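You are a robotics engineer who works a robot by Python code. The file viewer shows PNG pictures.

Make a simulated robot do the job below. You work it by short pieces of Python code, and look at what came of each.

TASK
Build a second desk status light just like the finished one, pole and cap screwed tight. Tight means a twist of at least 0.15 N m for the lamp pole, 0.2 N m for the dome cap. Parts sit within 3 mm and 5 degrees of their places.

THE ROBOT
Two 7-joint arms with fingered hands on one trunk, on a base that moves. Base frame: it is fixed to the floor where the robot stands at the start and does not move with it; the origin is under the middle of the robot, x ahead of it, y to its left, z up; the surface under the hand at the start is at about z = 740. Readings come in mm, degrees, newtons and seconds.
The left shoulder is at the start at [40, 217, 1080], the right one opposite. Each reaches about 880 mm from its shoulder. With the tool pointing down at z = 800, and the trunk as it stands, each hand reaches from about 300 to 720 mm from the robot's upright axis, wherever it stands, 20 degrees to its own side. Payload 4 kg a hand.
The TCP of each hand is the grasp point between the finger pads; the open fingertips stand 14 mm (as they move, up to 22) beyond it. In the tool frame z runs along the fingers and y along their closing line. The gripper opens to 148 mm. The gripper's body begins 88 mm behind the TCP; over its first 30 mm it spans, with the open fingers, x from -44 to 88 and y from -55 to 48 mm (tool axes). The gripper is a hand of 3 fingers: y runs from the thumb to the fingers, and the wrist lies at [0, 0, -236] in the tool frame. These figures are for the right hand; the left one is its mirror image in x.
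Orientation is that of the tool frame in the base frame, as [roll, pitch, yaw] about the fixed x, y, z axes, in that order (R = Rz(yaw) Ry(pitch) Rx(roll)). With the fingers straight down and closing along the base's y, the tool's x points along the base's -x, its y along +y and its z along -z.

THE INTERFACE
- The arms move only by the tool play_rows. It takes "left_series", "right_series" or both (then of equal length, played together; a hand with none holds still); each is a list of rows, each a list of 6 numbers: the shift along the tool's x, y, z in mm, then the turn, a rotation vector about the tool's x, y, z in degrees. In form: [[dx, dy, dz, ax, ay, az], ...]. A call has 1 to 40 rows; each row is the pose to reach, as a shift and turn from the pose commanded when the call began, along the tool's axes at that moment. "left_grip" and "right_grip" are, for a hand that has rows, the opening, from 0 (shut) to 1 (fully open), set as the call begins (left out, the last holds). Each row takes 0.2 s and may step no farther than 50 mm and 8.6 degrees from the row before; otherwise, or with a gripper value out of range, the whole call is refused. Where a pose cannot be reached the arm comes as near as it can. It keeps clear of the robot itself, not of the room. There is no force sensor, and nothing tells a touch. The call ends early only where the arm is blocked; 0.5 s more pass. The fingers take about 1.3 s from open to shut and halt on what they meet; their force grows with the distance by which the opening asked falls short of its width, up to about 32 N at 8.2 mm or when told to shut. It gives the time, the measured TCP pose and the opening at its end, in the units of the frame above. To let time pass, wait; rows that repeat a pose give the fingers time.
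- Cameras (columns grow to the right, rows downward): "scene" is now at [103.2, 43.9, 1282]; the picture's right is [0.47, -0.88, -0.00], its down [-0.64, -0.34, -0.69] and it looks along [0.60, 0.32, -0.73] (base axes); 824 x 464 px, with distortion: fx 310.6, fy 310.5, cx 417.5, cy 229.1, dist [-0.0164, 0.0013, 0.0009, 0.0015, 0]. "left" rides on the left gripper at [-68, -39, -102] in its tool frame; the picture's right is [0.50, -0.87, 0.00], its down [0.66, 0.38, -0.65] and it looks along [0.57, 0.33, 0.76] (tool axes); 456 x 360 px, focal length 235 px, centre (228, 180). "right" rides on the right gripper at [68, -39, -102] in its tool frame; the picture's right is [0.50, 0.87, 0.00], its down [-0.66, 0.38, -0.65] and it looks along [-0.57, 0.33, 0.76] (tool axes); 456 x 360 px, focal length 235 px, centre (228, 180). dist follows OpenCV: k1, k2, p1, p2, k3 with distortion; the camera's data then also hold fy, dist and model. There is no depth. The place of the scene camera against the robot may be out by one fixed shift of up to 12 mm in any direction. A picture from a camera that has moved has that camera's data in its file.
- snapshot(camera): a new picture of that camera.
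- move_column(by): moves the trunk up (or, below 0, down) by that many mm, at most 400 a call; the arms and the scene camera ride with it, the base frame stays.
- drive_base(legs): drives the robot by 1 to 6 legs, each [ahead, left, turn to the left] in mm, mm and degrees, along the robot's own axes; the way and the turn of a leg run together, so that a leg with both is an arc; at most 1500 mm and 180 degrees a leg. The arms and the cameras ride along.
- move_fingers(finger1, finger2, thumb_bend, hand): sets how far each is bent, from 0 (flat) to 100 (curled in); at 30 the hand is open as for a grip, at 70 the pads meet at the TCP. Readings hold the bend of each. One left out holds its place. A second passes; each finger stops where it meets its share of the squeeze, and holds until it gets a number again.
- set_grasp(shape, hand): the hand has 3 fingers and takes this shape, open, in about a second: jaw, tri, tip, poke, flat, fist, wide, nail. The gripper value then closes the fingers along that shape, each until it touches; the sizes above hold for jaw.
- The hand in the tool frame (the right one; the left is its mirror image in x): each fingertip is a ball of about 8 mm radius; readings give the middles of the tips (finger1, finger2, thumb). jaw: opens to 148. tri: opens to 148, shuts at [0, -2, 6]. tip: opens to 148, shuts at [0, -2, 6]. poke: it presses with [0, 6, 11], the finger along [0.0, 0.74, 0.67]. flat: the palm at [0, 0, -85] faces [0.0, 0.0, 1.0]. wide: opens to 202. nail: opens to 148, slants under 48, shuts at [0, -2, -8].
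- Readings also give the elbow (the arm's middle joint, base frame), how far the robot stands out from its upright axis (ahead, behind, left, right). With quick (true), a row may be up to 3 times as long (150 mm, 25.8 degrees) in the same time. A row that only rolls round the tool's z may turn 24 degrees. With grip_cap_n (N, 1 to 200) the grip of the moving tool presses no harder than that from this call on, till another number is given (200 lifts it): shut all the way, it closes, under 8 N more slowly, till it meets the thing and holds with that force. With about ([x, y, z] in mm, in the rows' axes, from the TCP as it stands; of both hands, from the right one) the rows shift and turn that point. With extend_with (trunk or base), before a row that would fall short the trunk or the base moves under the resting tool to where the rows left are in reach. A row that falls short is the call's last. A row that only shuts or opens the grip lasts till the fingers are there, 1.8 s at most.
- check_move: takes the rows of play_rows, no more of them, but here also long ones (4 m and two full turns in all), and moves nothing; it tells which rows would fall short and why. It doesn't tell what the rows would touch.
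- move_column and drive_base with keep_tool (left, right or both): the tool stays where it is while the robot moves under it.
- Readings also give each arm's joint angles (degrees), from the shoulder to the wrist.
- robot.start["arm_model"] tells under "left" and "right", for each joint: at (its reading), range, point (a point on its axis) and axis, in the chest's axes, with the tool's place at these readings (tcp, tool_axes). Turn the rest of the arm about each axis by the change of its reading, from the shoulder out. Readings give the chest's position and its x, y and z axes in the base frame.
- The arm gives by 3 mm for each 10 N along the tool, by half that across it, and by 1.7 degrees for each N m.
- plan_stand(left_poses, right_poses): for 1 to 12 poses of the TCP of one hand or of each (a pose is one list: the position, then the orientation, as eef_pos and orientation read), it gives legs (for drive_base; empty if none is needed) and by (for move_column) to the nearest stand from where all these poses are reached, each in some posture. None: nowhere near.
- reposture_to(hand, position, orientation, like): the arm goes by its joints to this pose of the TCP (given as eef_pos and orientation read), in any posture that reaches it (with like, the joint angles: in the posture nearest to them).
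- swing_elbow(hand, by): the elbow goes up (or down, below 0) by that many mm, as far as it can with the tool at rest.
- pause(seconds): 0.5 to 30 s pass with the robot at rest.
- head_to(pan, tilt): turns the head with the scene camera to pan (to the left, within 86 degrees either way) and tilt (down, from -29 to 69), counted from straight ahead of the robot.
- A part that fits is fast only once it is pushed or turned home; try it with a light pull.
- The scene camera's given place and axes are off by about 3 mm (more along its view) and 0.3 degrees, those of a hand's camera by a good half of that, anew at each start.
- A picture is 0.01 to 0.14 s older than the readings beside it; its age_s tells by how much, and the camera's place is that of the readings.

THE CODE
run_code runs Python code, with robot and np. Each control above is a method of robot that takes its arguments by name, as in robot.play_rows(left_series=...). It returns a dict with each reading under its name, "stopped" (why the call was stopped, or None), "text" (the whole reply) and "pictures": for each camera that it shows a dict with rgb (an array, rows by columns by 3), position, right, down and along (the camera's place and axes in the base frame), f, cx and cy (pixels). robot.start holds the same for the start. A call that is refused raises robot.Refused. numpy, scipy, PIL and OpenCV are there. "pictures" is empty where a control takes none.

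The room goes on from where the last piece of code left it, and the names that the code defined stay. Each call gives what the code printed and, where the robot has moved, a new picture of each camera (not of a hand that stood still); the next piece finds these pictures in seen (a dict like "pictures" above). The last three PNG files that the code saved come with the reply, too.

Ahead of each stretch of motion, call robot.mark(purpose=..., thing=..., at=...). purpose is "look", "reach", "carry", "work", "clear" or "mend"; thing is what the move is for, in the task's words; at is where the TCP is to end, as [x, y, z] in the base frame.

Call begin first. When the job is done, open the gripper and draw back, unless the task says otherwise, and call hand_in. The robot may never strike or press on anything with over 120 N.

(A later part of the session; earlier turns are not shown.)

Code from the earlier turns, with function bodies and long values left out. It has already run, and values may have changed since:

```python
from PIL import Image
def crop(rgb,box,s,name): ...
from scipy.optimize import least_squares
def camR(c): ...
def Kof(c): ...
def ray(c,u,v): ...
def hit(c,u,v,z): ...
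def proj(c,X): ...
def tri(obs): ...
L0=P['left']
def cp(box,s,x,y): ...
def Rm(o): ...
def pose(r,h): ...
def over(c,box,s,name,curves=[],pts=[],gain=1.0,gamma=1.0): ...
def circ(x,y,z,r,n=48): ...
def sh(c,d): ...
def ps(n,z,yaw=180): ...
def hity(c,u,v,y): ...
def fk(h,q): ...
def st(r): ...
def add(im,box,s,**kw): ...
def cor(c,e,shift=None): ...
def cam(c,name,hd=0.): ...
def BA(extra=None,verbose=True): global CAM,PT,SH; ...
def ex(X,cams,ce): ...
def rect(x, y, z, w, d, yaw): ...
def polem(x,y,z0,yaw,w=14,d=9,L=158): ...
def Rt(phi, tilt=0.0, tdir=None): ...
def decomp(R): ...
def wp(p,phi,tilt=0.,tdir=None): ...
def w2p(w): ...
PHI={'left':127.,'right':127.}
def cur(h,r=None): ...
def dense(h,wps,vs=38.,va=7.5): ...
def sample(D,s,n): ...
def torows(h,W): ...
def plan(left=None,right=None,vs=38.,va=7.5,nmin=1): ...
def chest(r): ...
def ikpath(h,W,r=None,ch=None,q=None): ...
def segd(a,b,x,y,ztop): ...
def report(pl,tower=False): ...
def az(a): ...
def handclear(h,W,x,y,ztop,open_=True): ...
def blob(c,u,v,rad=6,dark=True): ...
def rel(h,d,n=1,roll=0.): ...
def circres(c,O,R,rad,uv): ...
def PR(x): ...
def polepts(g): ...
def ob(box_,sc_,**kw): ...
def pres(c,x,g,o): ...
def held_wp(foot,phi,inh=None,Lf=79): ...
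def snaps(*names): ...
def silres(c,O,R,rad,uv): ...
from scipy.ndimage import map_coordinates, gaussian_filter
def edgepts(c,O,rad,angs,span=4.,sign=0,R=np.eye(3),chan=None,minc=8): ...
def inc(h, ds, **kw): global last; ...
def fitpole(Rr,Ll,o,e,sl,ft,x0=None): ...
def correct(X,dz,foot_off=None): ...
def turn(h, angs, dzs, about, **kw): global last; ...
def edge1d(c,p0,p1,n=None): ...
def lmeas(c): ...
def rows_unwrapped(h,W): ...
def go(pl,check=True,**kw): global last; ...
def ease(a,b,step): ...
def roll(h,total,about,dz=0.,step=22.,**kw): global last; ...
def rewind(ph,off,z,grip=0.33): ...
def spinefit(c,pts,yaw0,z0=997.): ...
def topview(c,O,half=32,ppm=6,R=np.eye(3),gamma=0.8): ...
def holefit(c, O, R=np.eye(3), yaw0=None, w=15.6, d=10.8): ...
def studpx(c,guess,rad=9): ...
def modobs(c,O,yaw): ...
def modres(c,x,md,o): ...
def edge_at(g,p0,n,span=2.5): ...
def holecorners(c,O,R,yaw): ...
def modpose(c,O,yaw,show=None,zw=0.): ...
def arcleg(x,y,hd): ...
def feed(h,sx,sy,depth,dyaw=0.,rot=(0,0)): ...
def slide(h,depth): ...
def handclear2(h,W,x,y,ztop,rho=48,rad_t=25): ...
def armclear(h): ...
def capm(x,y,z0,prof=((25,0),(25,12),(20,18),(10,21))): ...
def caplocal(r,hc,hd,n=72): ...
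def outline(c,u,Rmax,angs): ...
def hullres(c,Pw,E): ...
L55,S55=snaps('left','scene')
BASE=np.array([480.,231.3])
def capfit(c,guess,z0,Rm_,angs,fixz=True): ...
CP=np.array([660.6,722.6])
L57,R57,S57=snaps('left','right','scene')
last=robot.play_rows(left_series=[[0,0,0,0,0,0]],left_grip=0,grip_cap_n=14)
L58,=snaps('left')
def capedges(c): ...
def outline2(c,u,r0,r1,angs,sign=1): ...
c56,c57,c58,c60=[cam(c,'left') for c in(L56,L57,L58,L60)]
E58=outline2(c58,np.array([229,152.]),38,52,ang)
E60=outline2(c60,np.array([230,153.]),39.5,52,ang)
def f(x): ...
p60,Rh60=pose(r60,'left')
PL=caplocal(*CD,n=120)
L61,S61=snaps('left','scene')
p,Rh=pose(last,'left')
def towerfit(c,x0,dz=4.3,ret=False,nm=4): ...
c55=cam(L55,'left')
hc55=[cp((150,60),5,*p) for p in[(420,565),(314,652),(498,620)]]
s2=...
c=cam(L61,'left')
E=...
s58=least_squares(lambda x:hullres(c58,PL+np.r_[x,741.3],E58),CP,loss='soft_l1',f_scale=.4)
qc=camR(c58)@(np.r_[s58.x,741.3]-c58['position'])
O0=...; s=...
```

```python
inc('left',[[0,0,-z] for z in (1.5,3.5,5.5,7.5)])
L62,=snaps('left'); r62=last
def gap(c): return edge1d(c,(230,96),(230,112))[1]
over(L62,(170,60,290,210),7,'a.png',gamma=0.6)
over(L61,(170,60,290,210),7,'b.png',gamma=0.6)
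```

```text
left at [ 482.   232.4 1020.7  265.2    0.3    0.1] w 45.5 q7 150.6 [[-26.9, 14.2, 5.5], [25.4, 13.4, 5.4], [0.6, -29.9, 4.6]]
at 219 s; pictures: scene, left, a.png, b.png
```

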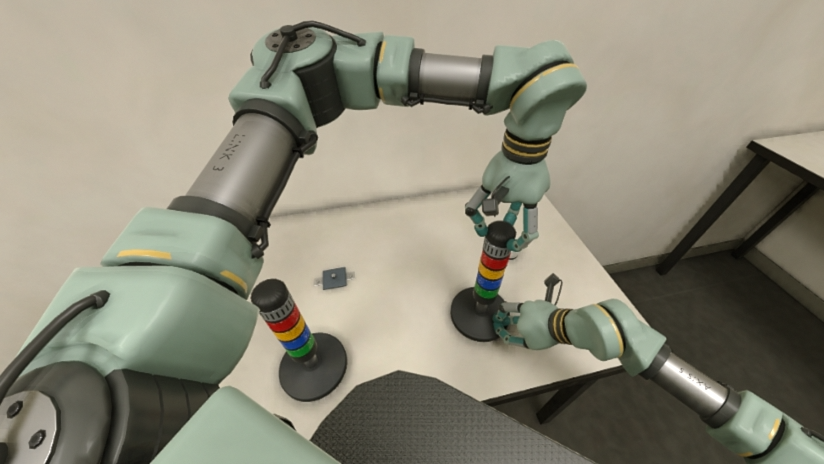

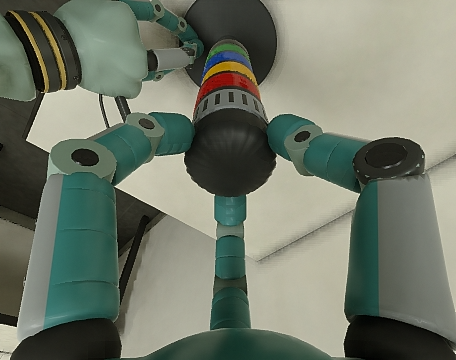

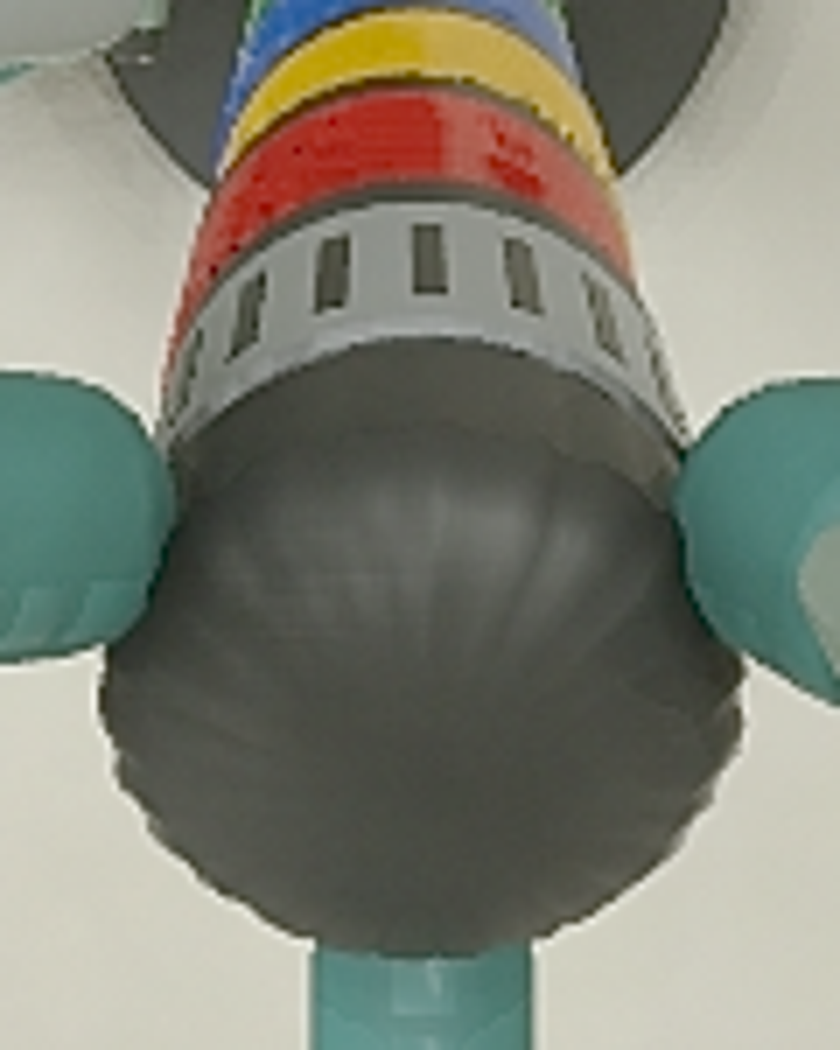

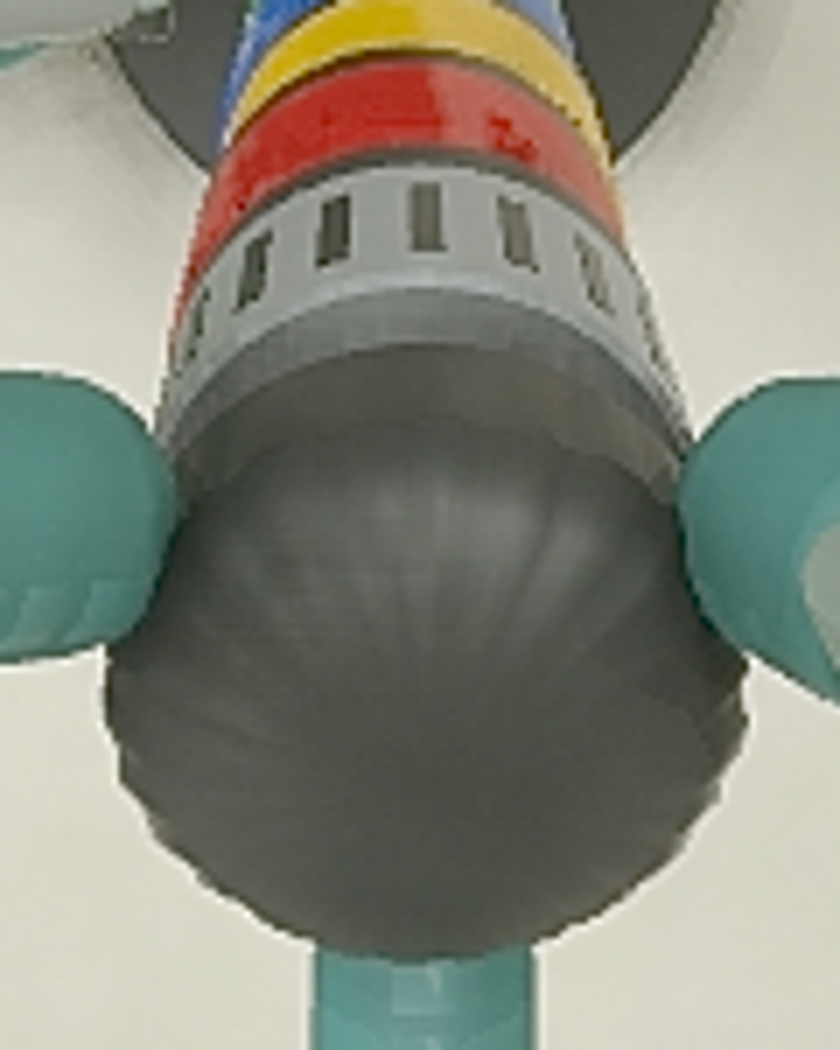

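```python
def spin(h,total,press=0.,step=15.,**kw):
    global last
    rows=([[0,0,press*0.5,0,0,0],[0,0,press,0,0,0]] if press else [])+[[0,0,press,0,0,float(a)] for a in ease(0,total,step)]
    last=robot.play_rows(**{h+'_series':rows},**kw); PHI[h]-=total
    print(h,cur(h).round(1),'w',last[h+'_grip_width'],'q7',last[h+'_joint angles'][6],last[h+'_fingertips'],last['stopped'] or '')
def capgap(c):
    # rows in the picture: top of the buzzer's dark ring, and the cap's lower edge
    g=c['rgb'].astype(float).mean(2); ring=edgepts_line(g,84,98,+1); cap=edgepts_line(g,104,116,-1); return ring,cap,round(cap-ring,2)
def edgepts_line(g,a,b,sign):
    o=[]
    for u in range(222,240):
        t=np.arange(a,b,0.25); pr=map_coordinates(g,[t,np.full(len(t),u)],order=1); m=(pr[4:]-pr[:-4])*sign; tt=t[2:-2]; i=m.argmax(); lo,hi=max(0,i-4),i+5; w=np.clip(m[lo:hi]-.5*m[i],0,None); o.append(w@tt[lo:hi]/w.sum())
    return round(float(np.median(o)),2)
print(capgap(L62))
robot.mark(purpose='work',thing='dome cap',at=[*BASE,1016])
spin('left',150,press=2.5,step=13)
L63,R63,S63=snaps('left','right','scene'); print(capgap(L63))
over(L63,(170,60,290,210),7,'a.png',gamma=0.6); over(S63,(460,190,550,290),9,'b.png',gamma=0.7)
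```

```text
(88.51, 107.55, 19.04)
left [ 480.1  232.2 1018.9  115.4    0.2   -0.2] w 45.7 q7 3.7 [[-24.6, 15.2, 5.0], [25.4, 13.4, 5.4], [0.3, -28.3, 5.2]] 
(90.51, 107.48, 16.97)
at 223 s; pictures: scene, left, a.png, b.png
```

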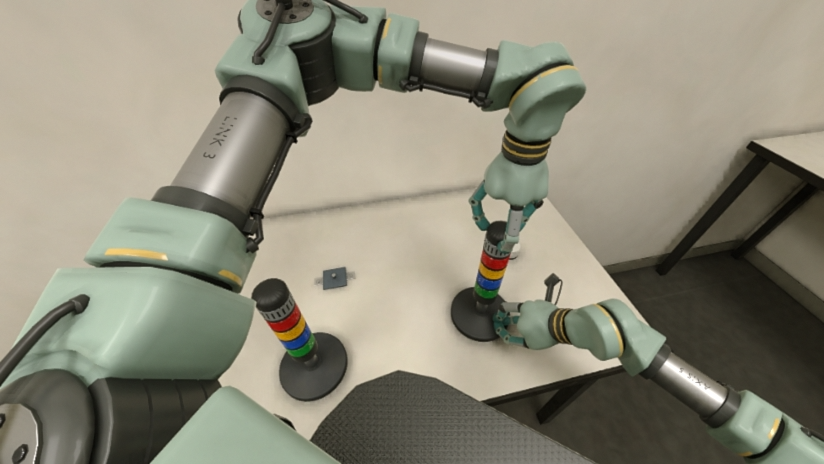

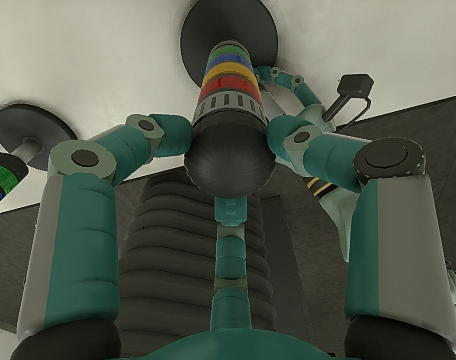

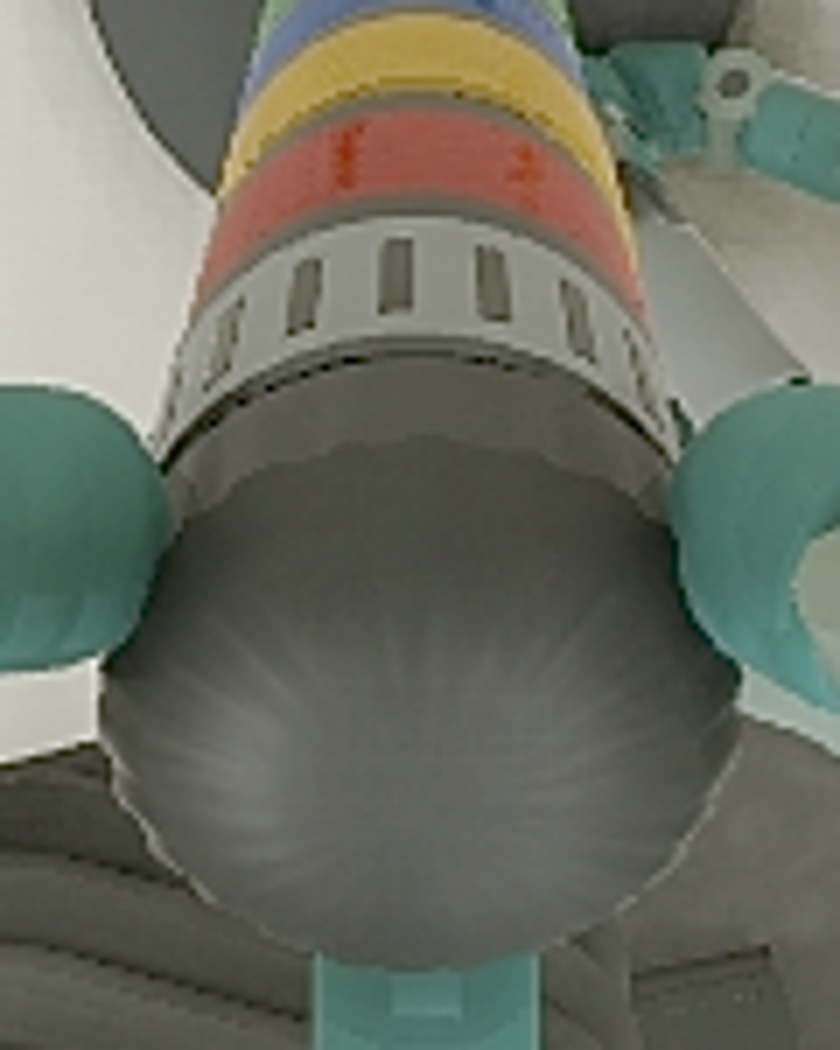

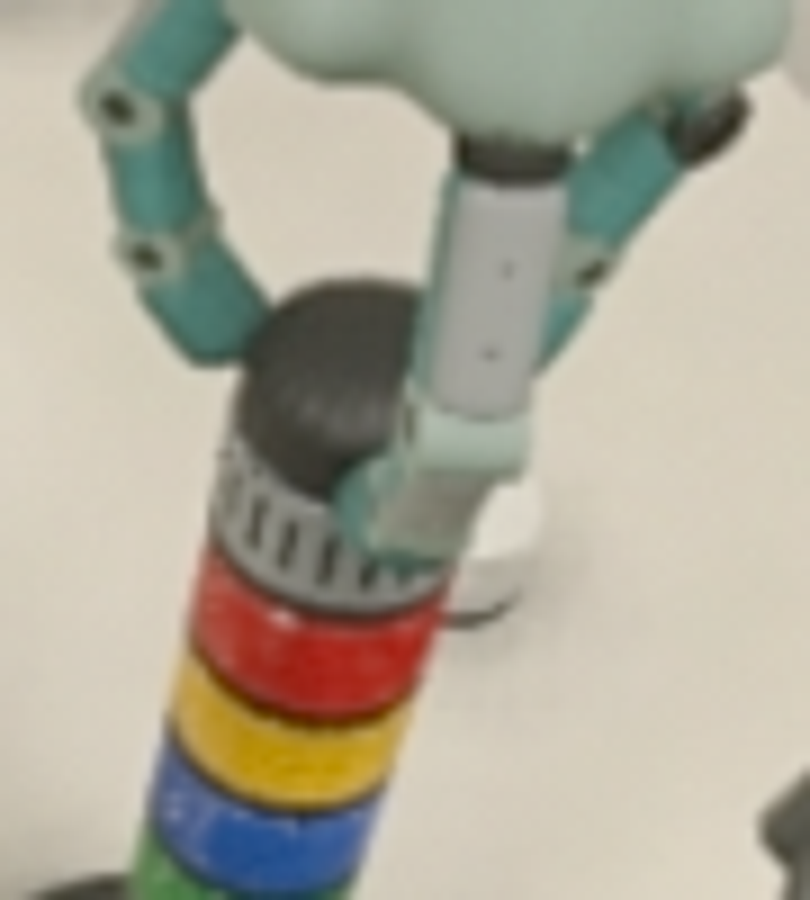

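```python
spin('left',165,step=15)
L64,R64,S64=snaps('left','right','scene'); print(capgap(L64))
over(L64,(170,60,290,210),7,'a.png',gamma=0.6); over(S64,(460,190,550,290),9,'b.png',gamma=0.7)
print(np.abs(R64['rgb'].astype(int)-R57['rgb']).mean(), edge1d(R57,(293,90),(308,90)),edge1d(R64,(293,90),(308,90)))
```

```text
left [ 480.6  231.7 1018.5  -49.9   -0.2    0.2] w 46.2 q7 -161.0 [[-26.2, 14.1, 5.6], [25.4, 13.4, 5.4], [0.7, -29.6, 4.5]] 
(90.5, 109.5, 19.0)
11.99298042560104 [301.32  90.  ] [300.46  90.  ]
at 226 s; pictures: scene, left, a.png, b.png
```

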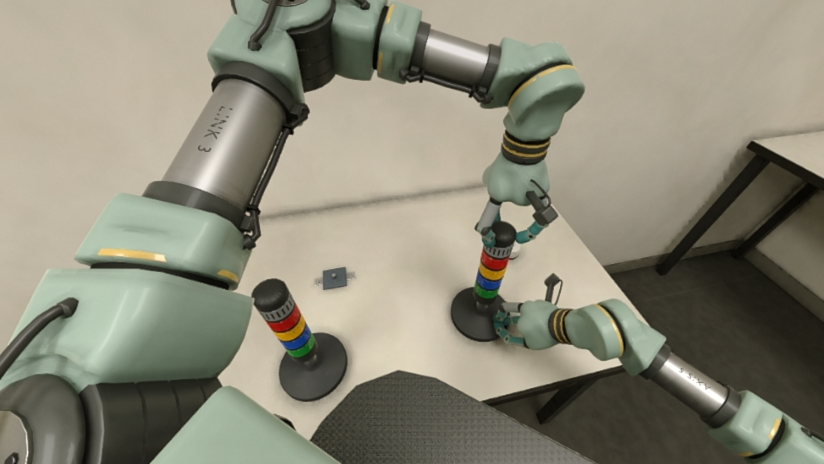

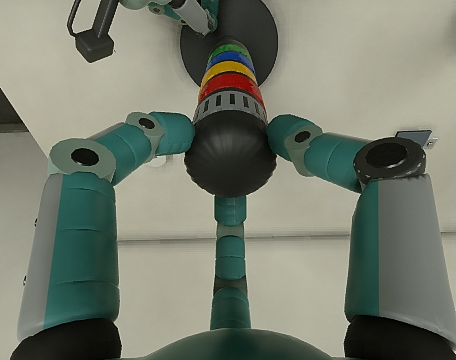

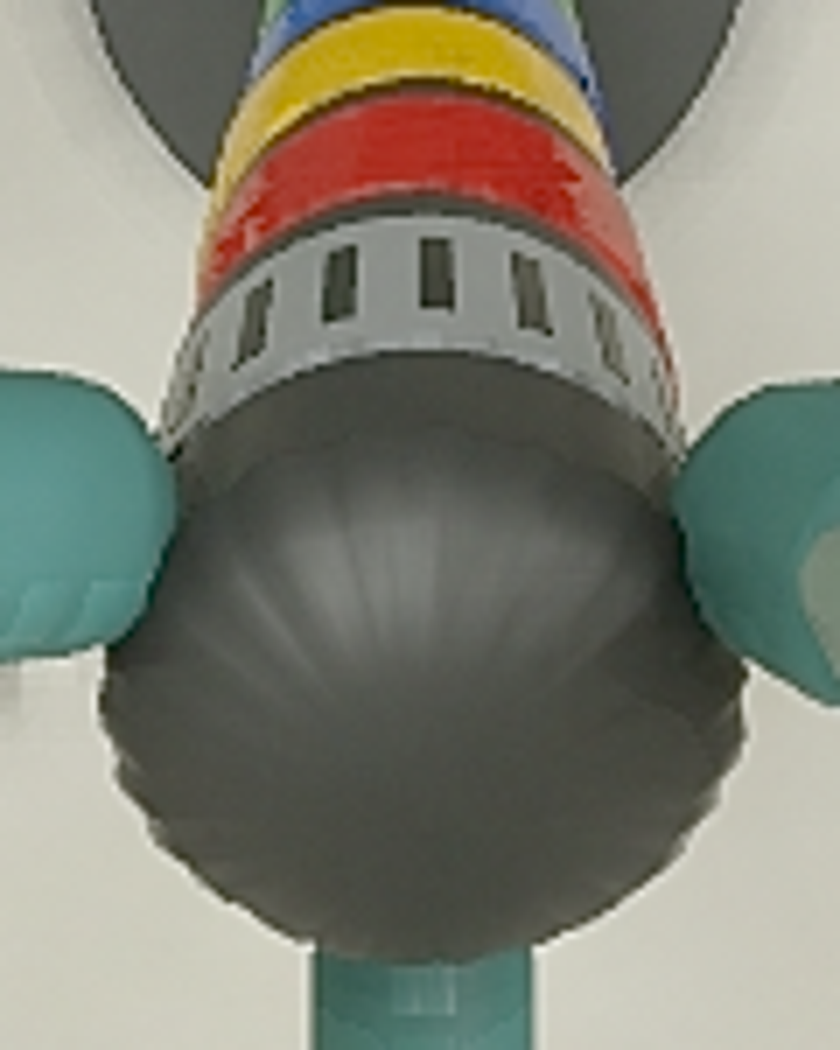

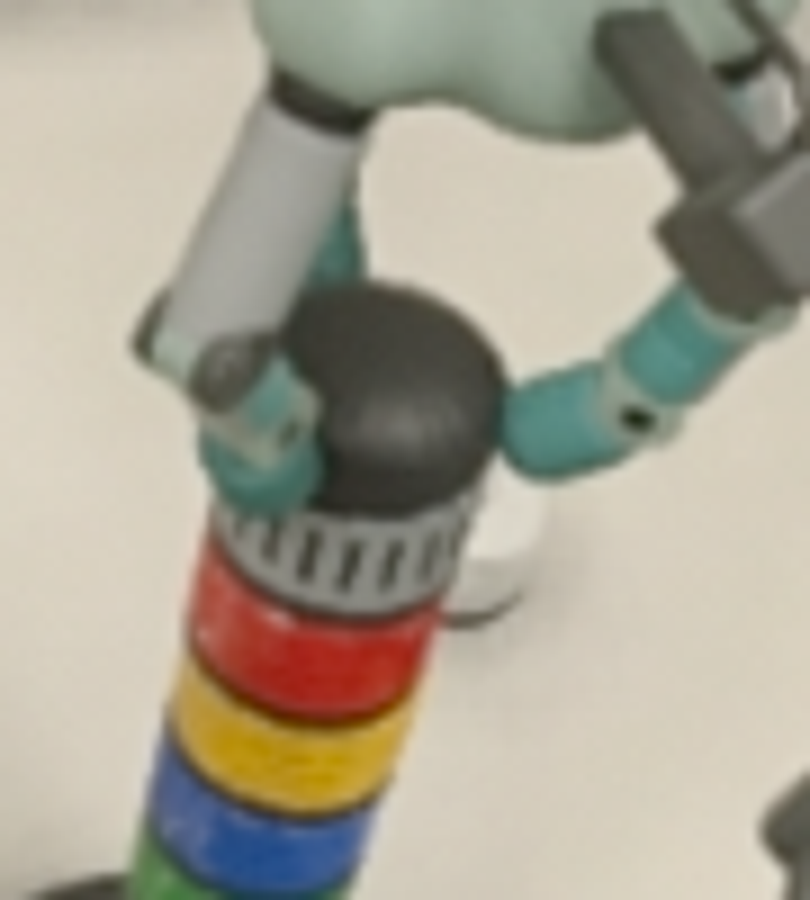

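```python
CT=np.array([-67.35,-39.3,-100.74]); 
def toolcam(c_raw,r):
    p,R=pose(r,'left'); c=cam(c_raw,'left'); d=dict(c); d['position']=R.T@(c['position']-p); d['right'],d['down'],d['along']=[R.T@c[k] for k in('right','down','along')]; return d
TC=toolcam(L0,robot.start)
def knurl(craw,N=None,plot=None):
    c=dict(TC); c['rgb']=craw['rgb']; g=c['rgb'].astype(float)
    A_=np.r_[np.arange(-50,12,0.7),np.arange(48,110,0.7)]; pts=[]
    O=np.array([0,0,0.2])
    for a in A_:
        p0=proj(c,O+24.6*np.r_[az(a),0])[0]; n=proj(c,O+25.6*np.r_[az(a),0])[0]-p0; sc=np.linalg.norm(n); n/=sc
        t=np.arange(-4,4,0.2); xy=p0+t[:,None]*n; pr=map_coordinates(g.mean(2),[xy[:,1],xy[:,0]],order=1); m=np.abs(pr[5:]-pr[:-5]); tt=(t[5:]+t[:-5])/2; i=m.argmax(); lo,hi=max(0,i-5),i+6; w=np.clip(m[lo:hi]-.5*m[i],0,None)
        if m[i]>22: pts.append((a,(w@tt[lo:hi])/w.sum()/sc))
    pts=np.array(pts); a=np.radians(pts[:,0]); out=[]
    for n_ in ([N] if N else range(16,49,2)):
        M_=np.c_[np.ones(len(a)),np.cos(a),np.sin(a),np.cos(2*a),np.sin(2*a),np.cos(n_*a),np.sin(n_*a)]; k=np.linalg.lstsq(M_,pts[:,1],rcond=None)[0]
        out.append((n_,round(float(np.hypot(*k[-2:])),2),round(float(np.degrees(np.arctan2(k[-1],k[-2]))/n_),1)))
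    return out if not N else out[0][1:]+(len(a),)
print(knurl(L58)); print(knurl(L62)); print(knurl(L64))
def slots(craw):
    c=dict(TC); c['rgb']=craw['rgb']; g=c['rgb'].astype(float).mean(2); a=np.arange(210-42,210+42,0.5)
    v=np.mean([map_coordinates(g,proj(c,np.c_[25*np.cos(np.radians(a)),25*np.sin(np.radians(a)),0*a+z]).T[::-1],order=1) for z in(26,28,30,32)],0)
    v=-(v-gaussian_filter(v,40))*np.hanning(len(a)); return round(float(np.degrees(np.angle((v*np.exp(1j*16*np.radians(a-210))).sum()))/16),1)
for c in (L62,L63,L64): print(slots(c))
```

```text
[(16, 0.2, 6.5), (18, 0.21, 8.3), (20, 0.18, 7.1), (22, 0.18, 2.0), (24, 0.18, 5.4), (26, 0.17, -6.8), (28, 0.08, -5.1), (30, 0.16, 3.1), (32, 0.14, 4.9), (34, 0.16, -3.6), (36, 0.06, -1.4), (38, 0.1, 3.0), (40, 0.12, -4.1), (42, 0.17, -1.4), (44, 0.15, 0.0), (46, 0.05, 3.0), (48, 0.14, -1.8)]
[(16, 0.21, 5.6), (18, 0.24, 7.4), (20, 0.19, 7.5), (22, 0.09, 0.0), (24, 0.16, 4.4), (26, 0.25, 6.2), (28, 0.14, -5.2), (30, 0.08, 1.2), (32, 0.12, 3.7), (34, 0.26, -4.4), (36, 0.15, -2.7), (38, 0.07, 0.4), (40, 0.1, 4.3), (42, 0.23, -2.7), (44, 0.21, -1.3), (46, 0.09, 0.7), (48, 0.13, -2.7)]
[(16, 0.17, 6.0), (18, 0.18, 8.4), (20, 0.16, 7.4), (22, 0.07, 0.1), (24, 0.13, 4.0), (26, 0.19, 6.7), (28, 0.14, -5.0), (30, 0.07, 1.6), (32, 0.11, 3.9), (34, 0.18, -4.2), (36, 0.12, -2.8), (38, 0.05, 0.5), (40, 0.09, 4.0), (42, 0.16, -2.7), (44, 0.16, -1.2), (46, 0.09, 0.8), (48, 0.08, -3.0)]
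5.9
-2.3
6.8
at 226 s; pictures: none, as the robot has not moved
```

```python
def prof(craw):
    c=dict(TC); g=craw['rgb'].astype(float).mean(2); A_=np.r_[np.arange(-48,10,0.5),np.arange(50,108,0.5)]; out=[]; O=np.array([0,0,0.2])
    for a in A_:
        p0=proj(c,O+24.6*np.r_[az(a),0])[0]; n=proj(c,O+25.6*np.r_[az(a),0])[0]-p0; sc=np.linalg.norm(n); n/=sc
        t=np.arange(-4,4,0.2); xy=p0+t[:,None]*n; pr=map_coordinates(g,[xy[:,1],xy[:,0]],order=1); m=np.abs(pr[5:]-pr[:-5]); tt=(t[5:]+t[:-5])/2; i=m.argmax(); lo,hi=max(0,i-5),i+6; w=np.clip(m[lo:hi]-.5*m[i],0,None); out.append((w@tt[lo:hi])/w.sum()/sc)
    out=np.array(out).reshape(2,-1); return out-gaussian_filter(out,(0,14))
def slip(a,b):
    pa,pb=prof(a),prof(b); ks=np.arange(-16,17); cc=[np.corrcoef(pa[:,16:-16].ravel(),np.roll(pb,-k,1)[:,16:-16].ravel())[0,1] for k in ks]; i=int(np.argmax(cc)); return float(ks[i]*0.5),round(float(cc[i]),2),round(float(cc[16]),2)
print(slip(L62,L64),slip(L62,L63))
def regrip(total=318,up=1.,cap=14):
    global last
    rows=[[0,0,0,0,0,0],[0,0,-up,0,0,0],[0,0,-up,0,0,0]]+[[0,0,-up,0,0,-float(a)] for a in ease(0,total,23.5)]
    last=robot.play_rows(left_series=rows,left_grip=0.46); PHI['left']+=total
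    Lo,=snaps('left'); print('open',cur('left').round(1),last['left_joint angles'][6])
    last=robot.play_rows(left_series=[[0,0,0,0,0,0]],left_grip=0,grip_cap_n=cap); print(last['left_grip_width'],last['left_fingertips'])
    Lc,=snaps('left'); return Lo,Lc
L65,L66=regrip()
print(capgap(L65),capgap(L66),slots(L66))
spin('left',157.5,step=16)
L67,S67=snaps('left','scene'); print(capgap(L67),slots(L67),slip(L66,L67))
over(L65,(170,60,290,210),7,'a.png',gamma=0.6); over(L67,(170,60,290,210),7,'b.png',gamma=0.6)
```

```text
(1.5, 0.76, 0.6) (-1.5, 0.29, 0.2)
open [ 481.8  233.  1017.9  268.2    0.2   -0. ] 154.0
46.7 [[-26.6, 14.5, 5.3], [24.5, 13.3, 4.0], [-0.4, -29.3, 5.5]]
(90.51, 109.58, 19.07) (91.43, 110.5, 19.07) -3.4
left [ 479.7  231.4 1017.7  110.7    0.2   -0.2] w 46.6 q7 -0.4 [[-26.6, 14.5, 5.3], [24.5, 13.3, 4.0], [-0.4, -29.3, 5.5]] 
(90.51, 107.5, 16.99) -9.2 (-1.0, 0.67, 0.51)
at 235 s; pictures: scene, left, a.png, b.png
```

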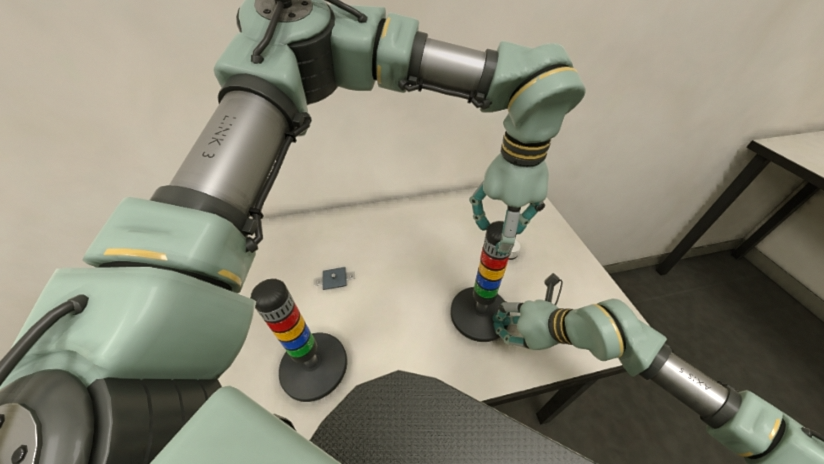

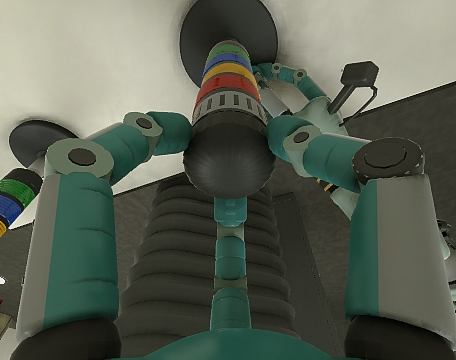

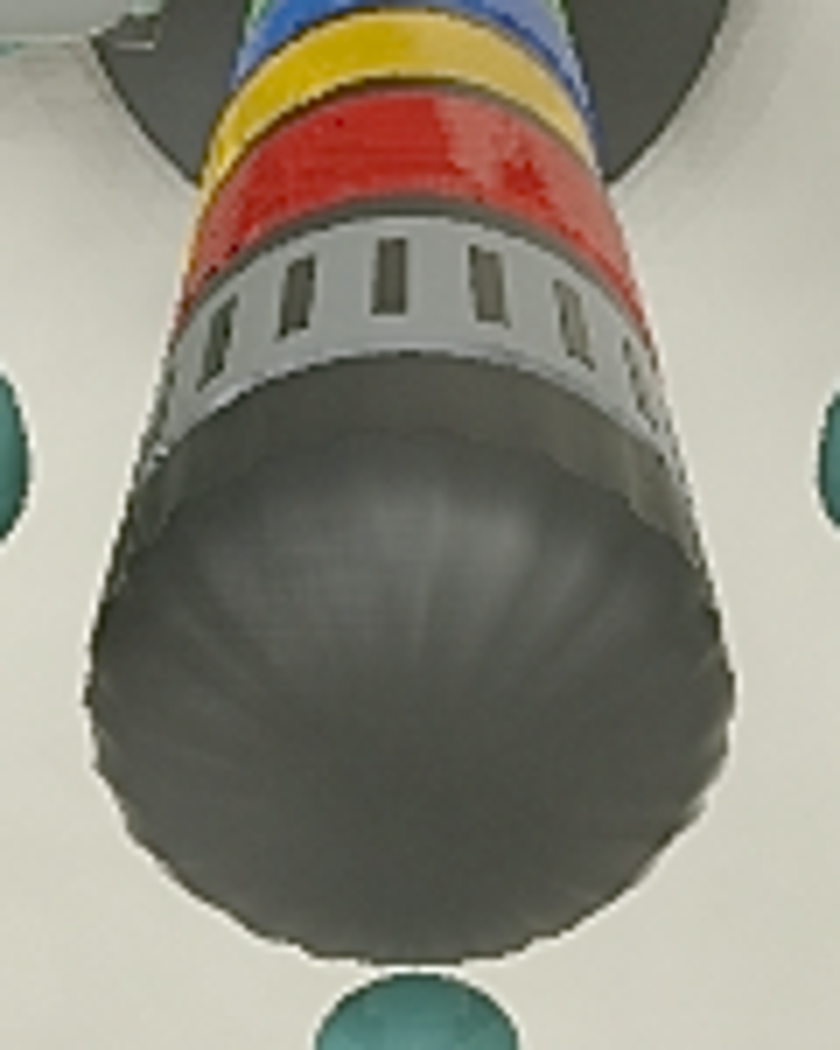

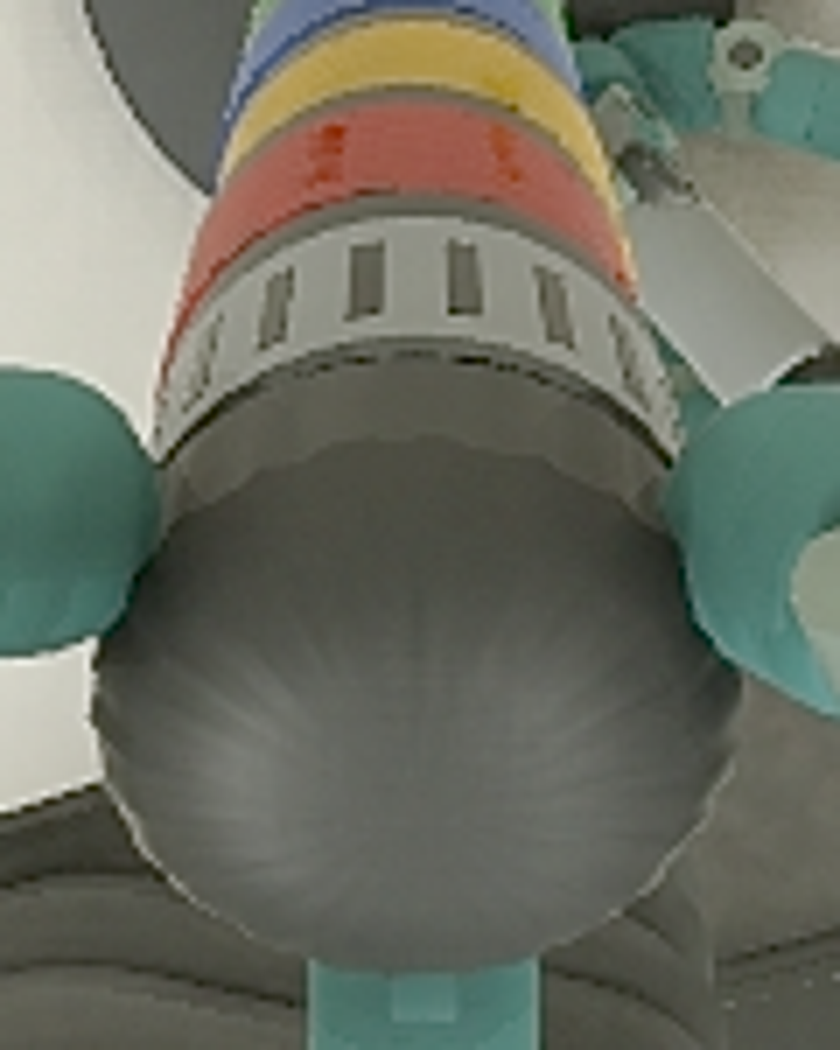

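```python
def arcz(craw,z0,rad,sign,span=2.2,xy=(0,0),lim=40):
    c=dict(TC); c['rgb']=craw['rgb']; E=edgepts(c,np.r_[xy,z0],rad,210+np.arange(-lim,lim+.1,1.),span=span,sign=sign,minc=8)
    s=least_squares(lambda x:circres(c,np.r_[np.array(xy)+x[1]*az(120),x[0]],np.eye(3),rad,E),[z0,0],loss='soft_l1',f_scale=.5); return s.x
def gaps(c):
    a=arcz(c,42,25,-1,span=4); a=arcz(c,a[0],25,-1); b=arcz(c,a[0]-29.5,24.6,+1,span=2.5); b=arcz(c,b[0],24.6,+1,span=2); y=arcz(c,a[0]+32.2,25,-1,span=3)
    return a.round(2),b.round(2),'ring-cap',round(a[0]-b[0],2),'redring-cap',round(y[0]-b[0],2)
for n,c in dict(L61=L61,L62=L62,L63=L63,L64=L64,L65=L65,L66=L66,L67=L67).items(): print(n,*gaps(c))
tl=[np.array(Image.fromarray((255*(c['rgb'][82:125,190:270]/255.)**0.6).astype(np.uint8)).resize((560,301),Image.BICUBIC)) for c in(L62,L63,L64,L67,L65,L66)]
Image.fromarray(np.vstack([np.hstack(tl[i:i+2]) for i in(0,2,4)])).save('a.png')
```

```text
L61 [40.13 -0.1 ] [ 3.86 -0.31] ring-cap 36.27 redring-cap 65.46
L62 [47.31 -1.1 ] [19.57 -1.37] ring-cap 27.75 redring-cap 60.79
L63 [43.76 -0.65] [16.97 -0.3 ] ring-cap 26.79 redring-cap 58.04
L64 [44.05 -1.11] [17.28 -0.97] ring-cap 26.77 redring-cap 61.65
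L65 [43.71 -0.06] [14.21  0.  ] ring-cap 29.5 redring-cap 65.84
L66 [42.92 -0.13] [13.91  0.  ] ring-cap 29.02 redring-cap 65.11
L67 [43.71 -0.81] [16.48  0.06] ring-cap 27.24 redring-cap 61.01
at 235 s; pictures: a.png
```

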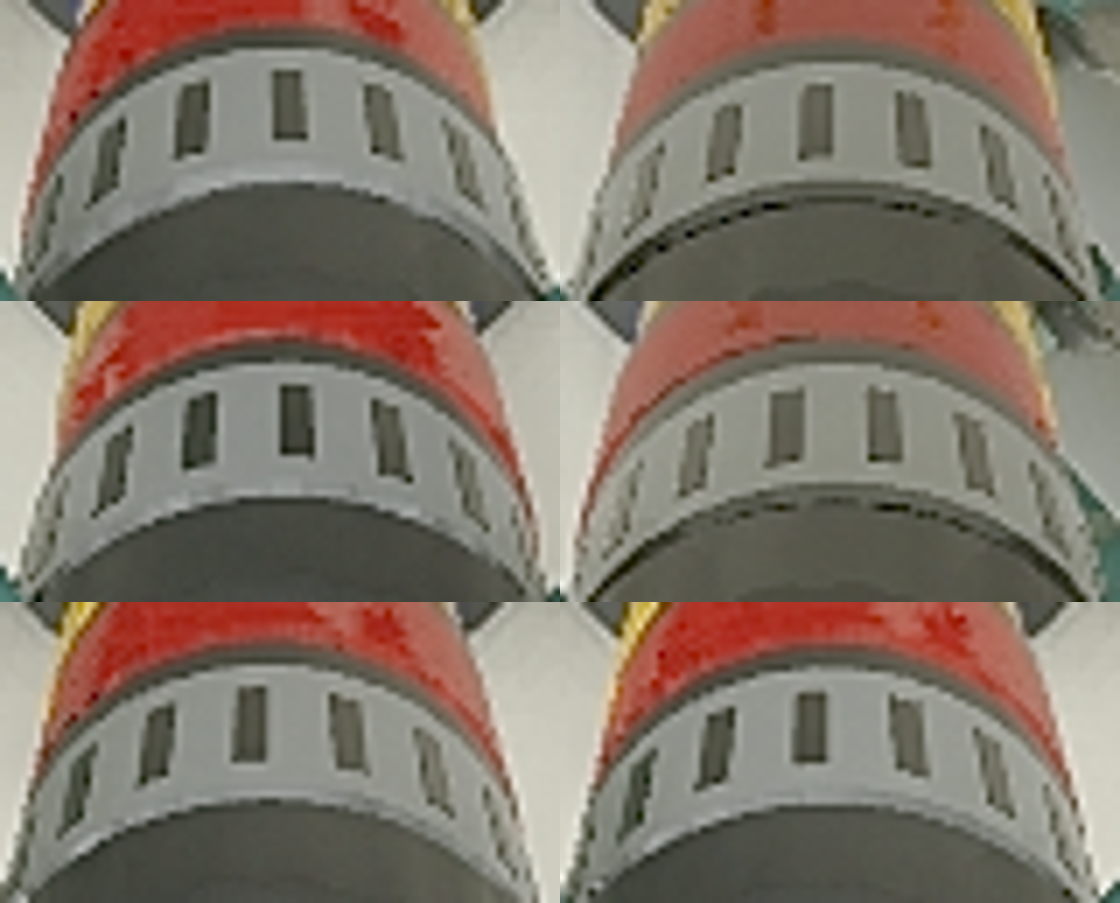

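```python
prev=L67; seq=[L67]
for i in range(1):
    spin('left',45,step=12)
    Ln,Rn,Sn=snaps('left','right','scene'); print(slots(Ln),slip(prev,Ln),gaps(Ln)[2:],edge1d(Rn,(293,90),(308,90)),edge1d(Rn,(150,68),(150,88)),last['right_eef_pos']); prev=Ln; seq.append(Ln)
over(Ln,(170,60,290,210),7,'b.png',gamma=0.6); print(edge1d(R64,(150,68),(150,88)))
```

```text
left [ 479.8  231.6 1017.6   65.4    0.4   -0.2] w 46.1 q7 -45.4 [[-26.6, 14.5, 5.3], [24.5, 13.3, 4.0], [-0.4, -29.3, 5.5]] 
1.2 (-0.5, 0.3, 0.27) ('ring-cap', np.float64(27.42), 'redring-cap', np.float64(59.74)) [300.3  90. ] [150.    78.54] [444.1, 195.0, 774.6]
[150.    78.45]
at 237 s; pictures: scene, left, b.png
```

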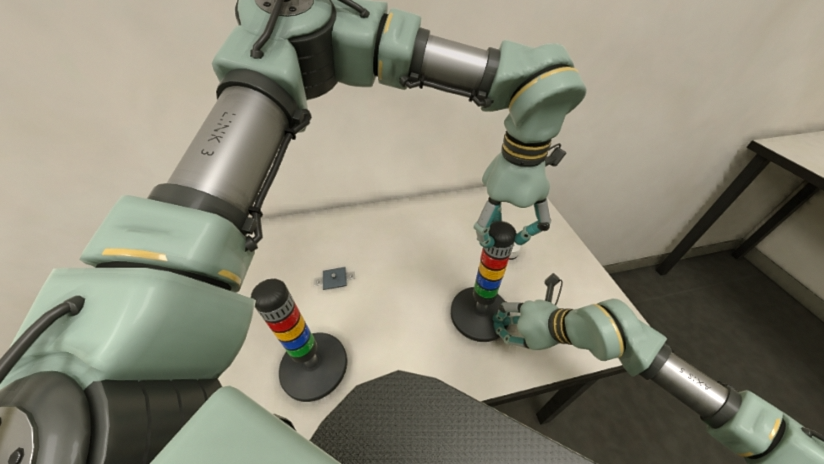

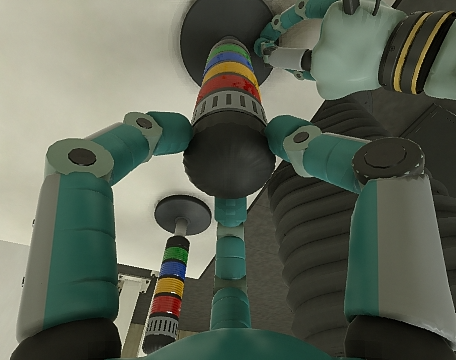

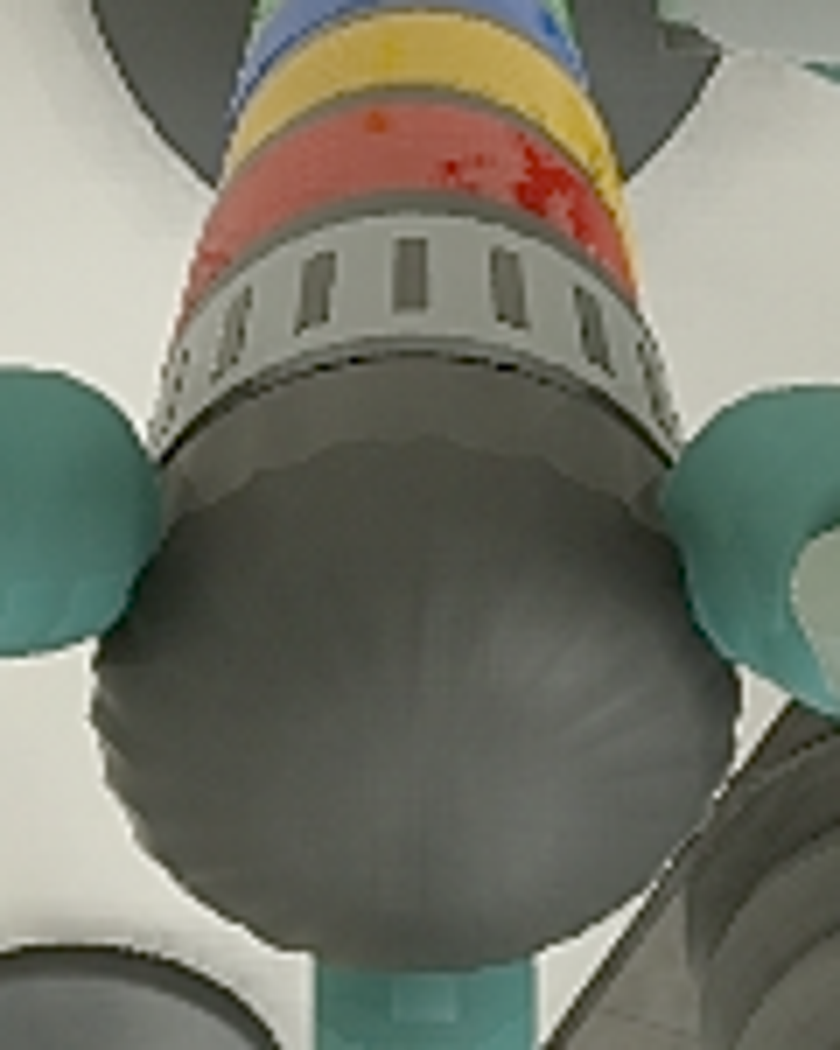

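```python
L0,R0,S0=snaps('left','right','scene')
print(slots(L0),edge1d(R0,(293,90),(308,90)),edge1d(R0,(150,68),(150,88)))
over(L0,(0,0,456,360),2.5,'a.png',gamma=0.7)
over(R0,(0,0,456,360),2.5,'b.png',gamma=0.7)
over(S0,(330,130,630,430),3.5,'c.png',gamma=0.8)
```

```text
1.2 [300.3  90. ] [150.    78.54]
at 237 s; pictures: a.png, b.png, c.png
```

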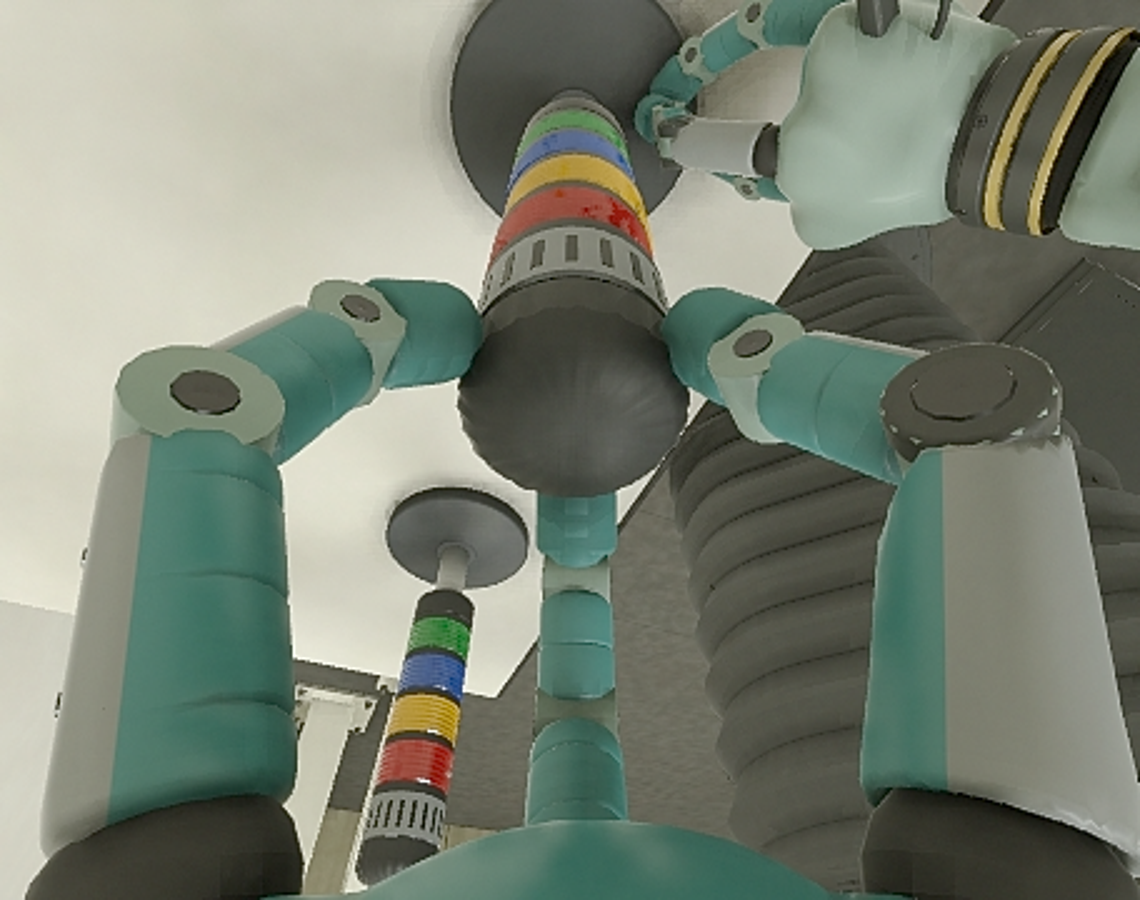

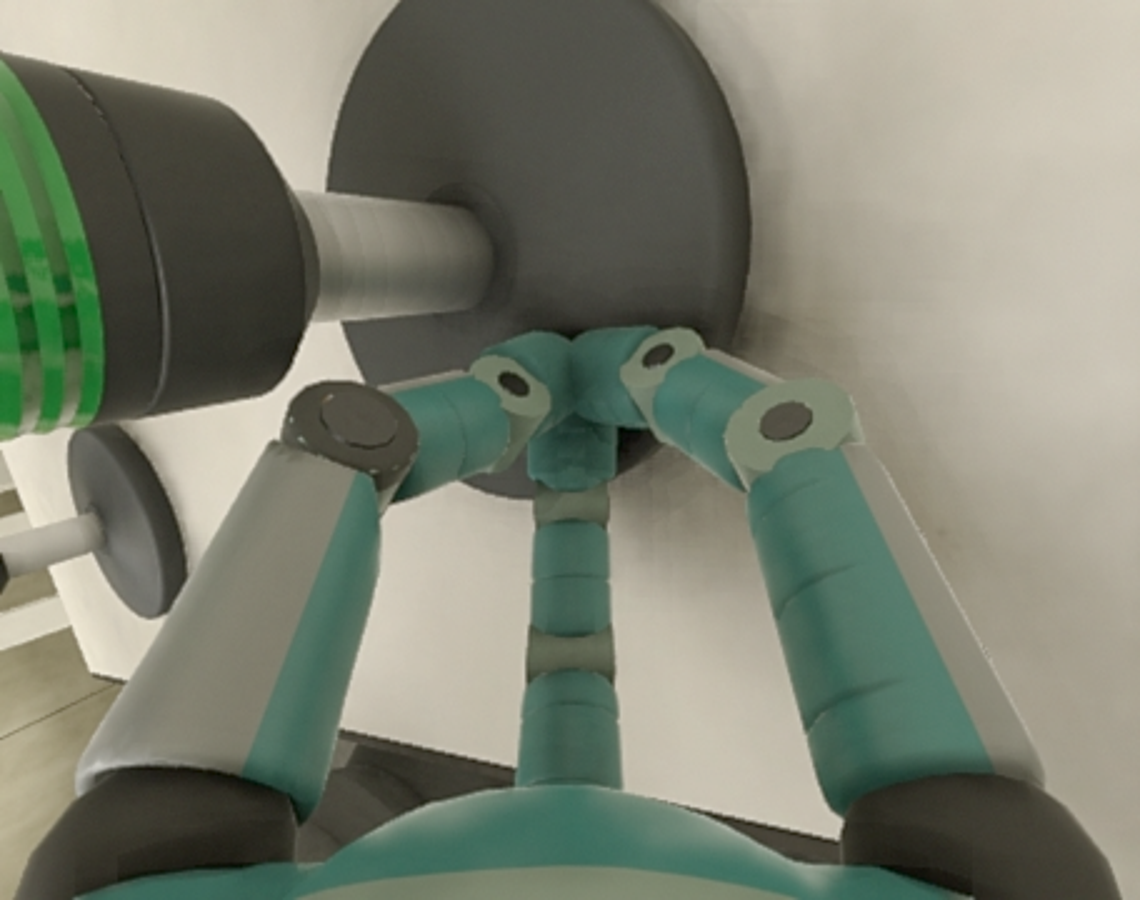

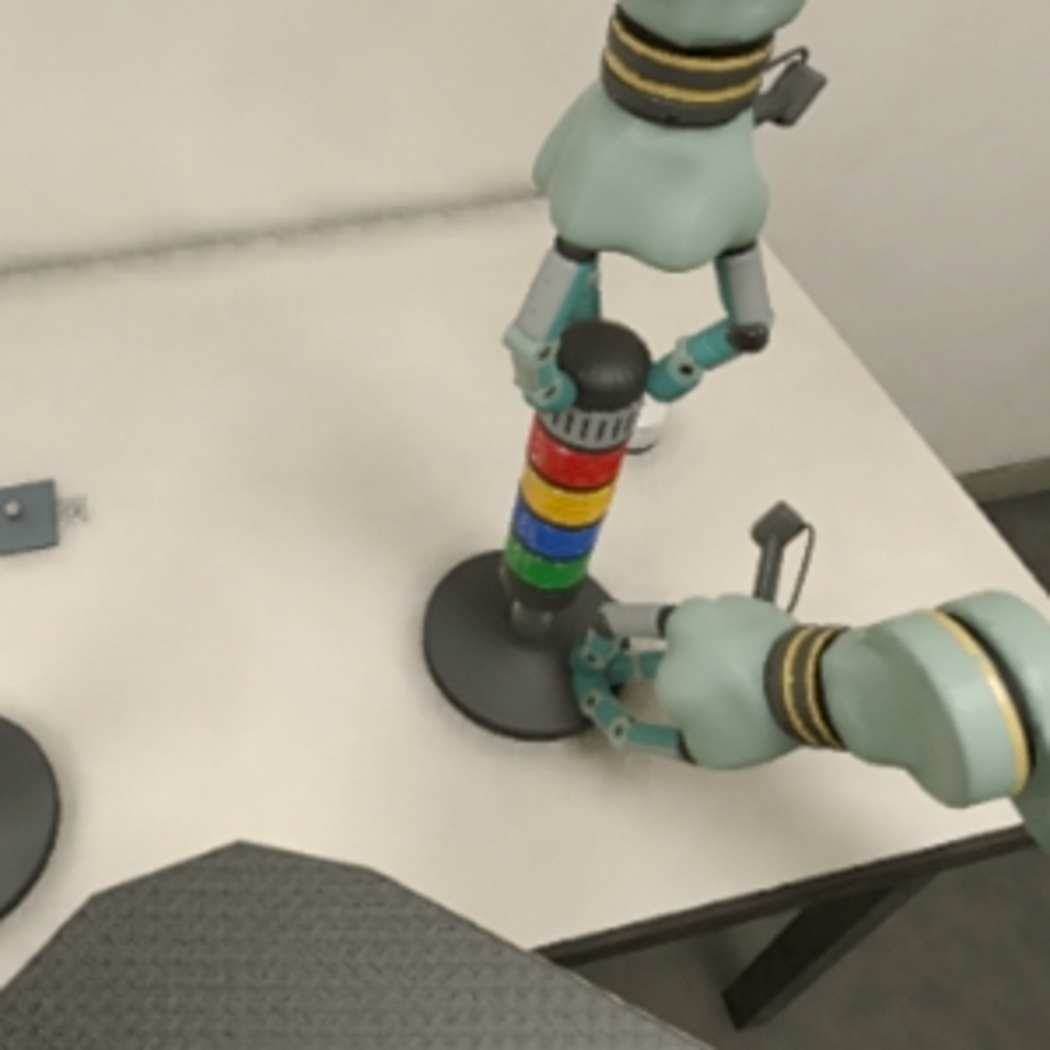

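```python
robot.mark(purpose="work",thing="dome cap",at=[480,231.5,1017])
spin('left',16,step=8)
L1,R1,S1=snaps('left','right','scene')
print(slots(L1),slip(L0,L1),edge1d(R1,(293,90),(308,90)),edge1d(R1,(150,68),(150,88)),last['left_orientation'])
def sbs(pics,box,s,name,gamma=0.6):
    ims=[]
    for c in pics:
        rgb=(255*(c['rgb']/255.)**gamma).astype(np.uint8); im=Image.fromarray(rgb).crop(box); ims.append(im.resize((int(im.width*s),int(im.height*s)),Image.BICUBIC))
    W=Image.new('RGB',(sum(i.width for i in ims),ims[0].height)); x=0
    for i in ims: W.paste(i,(x,0)); x+=i.width
    W.save(name)
sbs([L0,L1],(170,60,290,210),6,'a.png')
sbs([R0,R1],(0,10,220,190),3.5,'b.png')
sbs([S0,S1],(460,210,535,310),9,'c.png')
```

```text
left [ 480.   231.8 1017.6   49.5    0.2   -0.3] w 46.7 q7 -61.3 [[-25.7, 15.6, 4.7], [24.5, 13.3, 4.0], [-0.4, -29.3, 5.5]] 
3.6 (-1.0, 0.32, 0.29) [300.25  90.  ] [150.    78.51] [179.7, 0.1, 139.5]
at 238 s; pictures: scene, left, a.png, b.png, c.png
```

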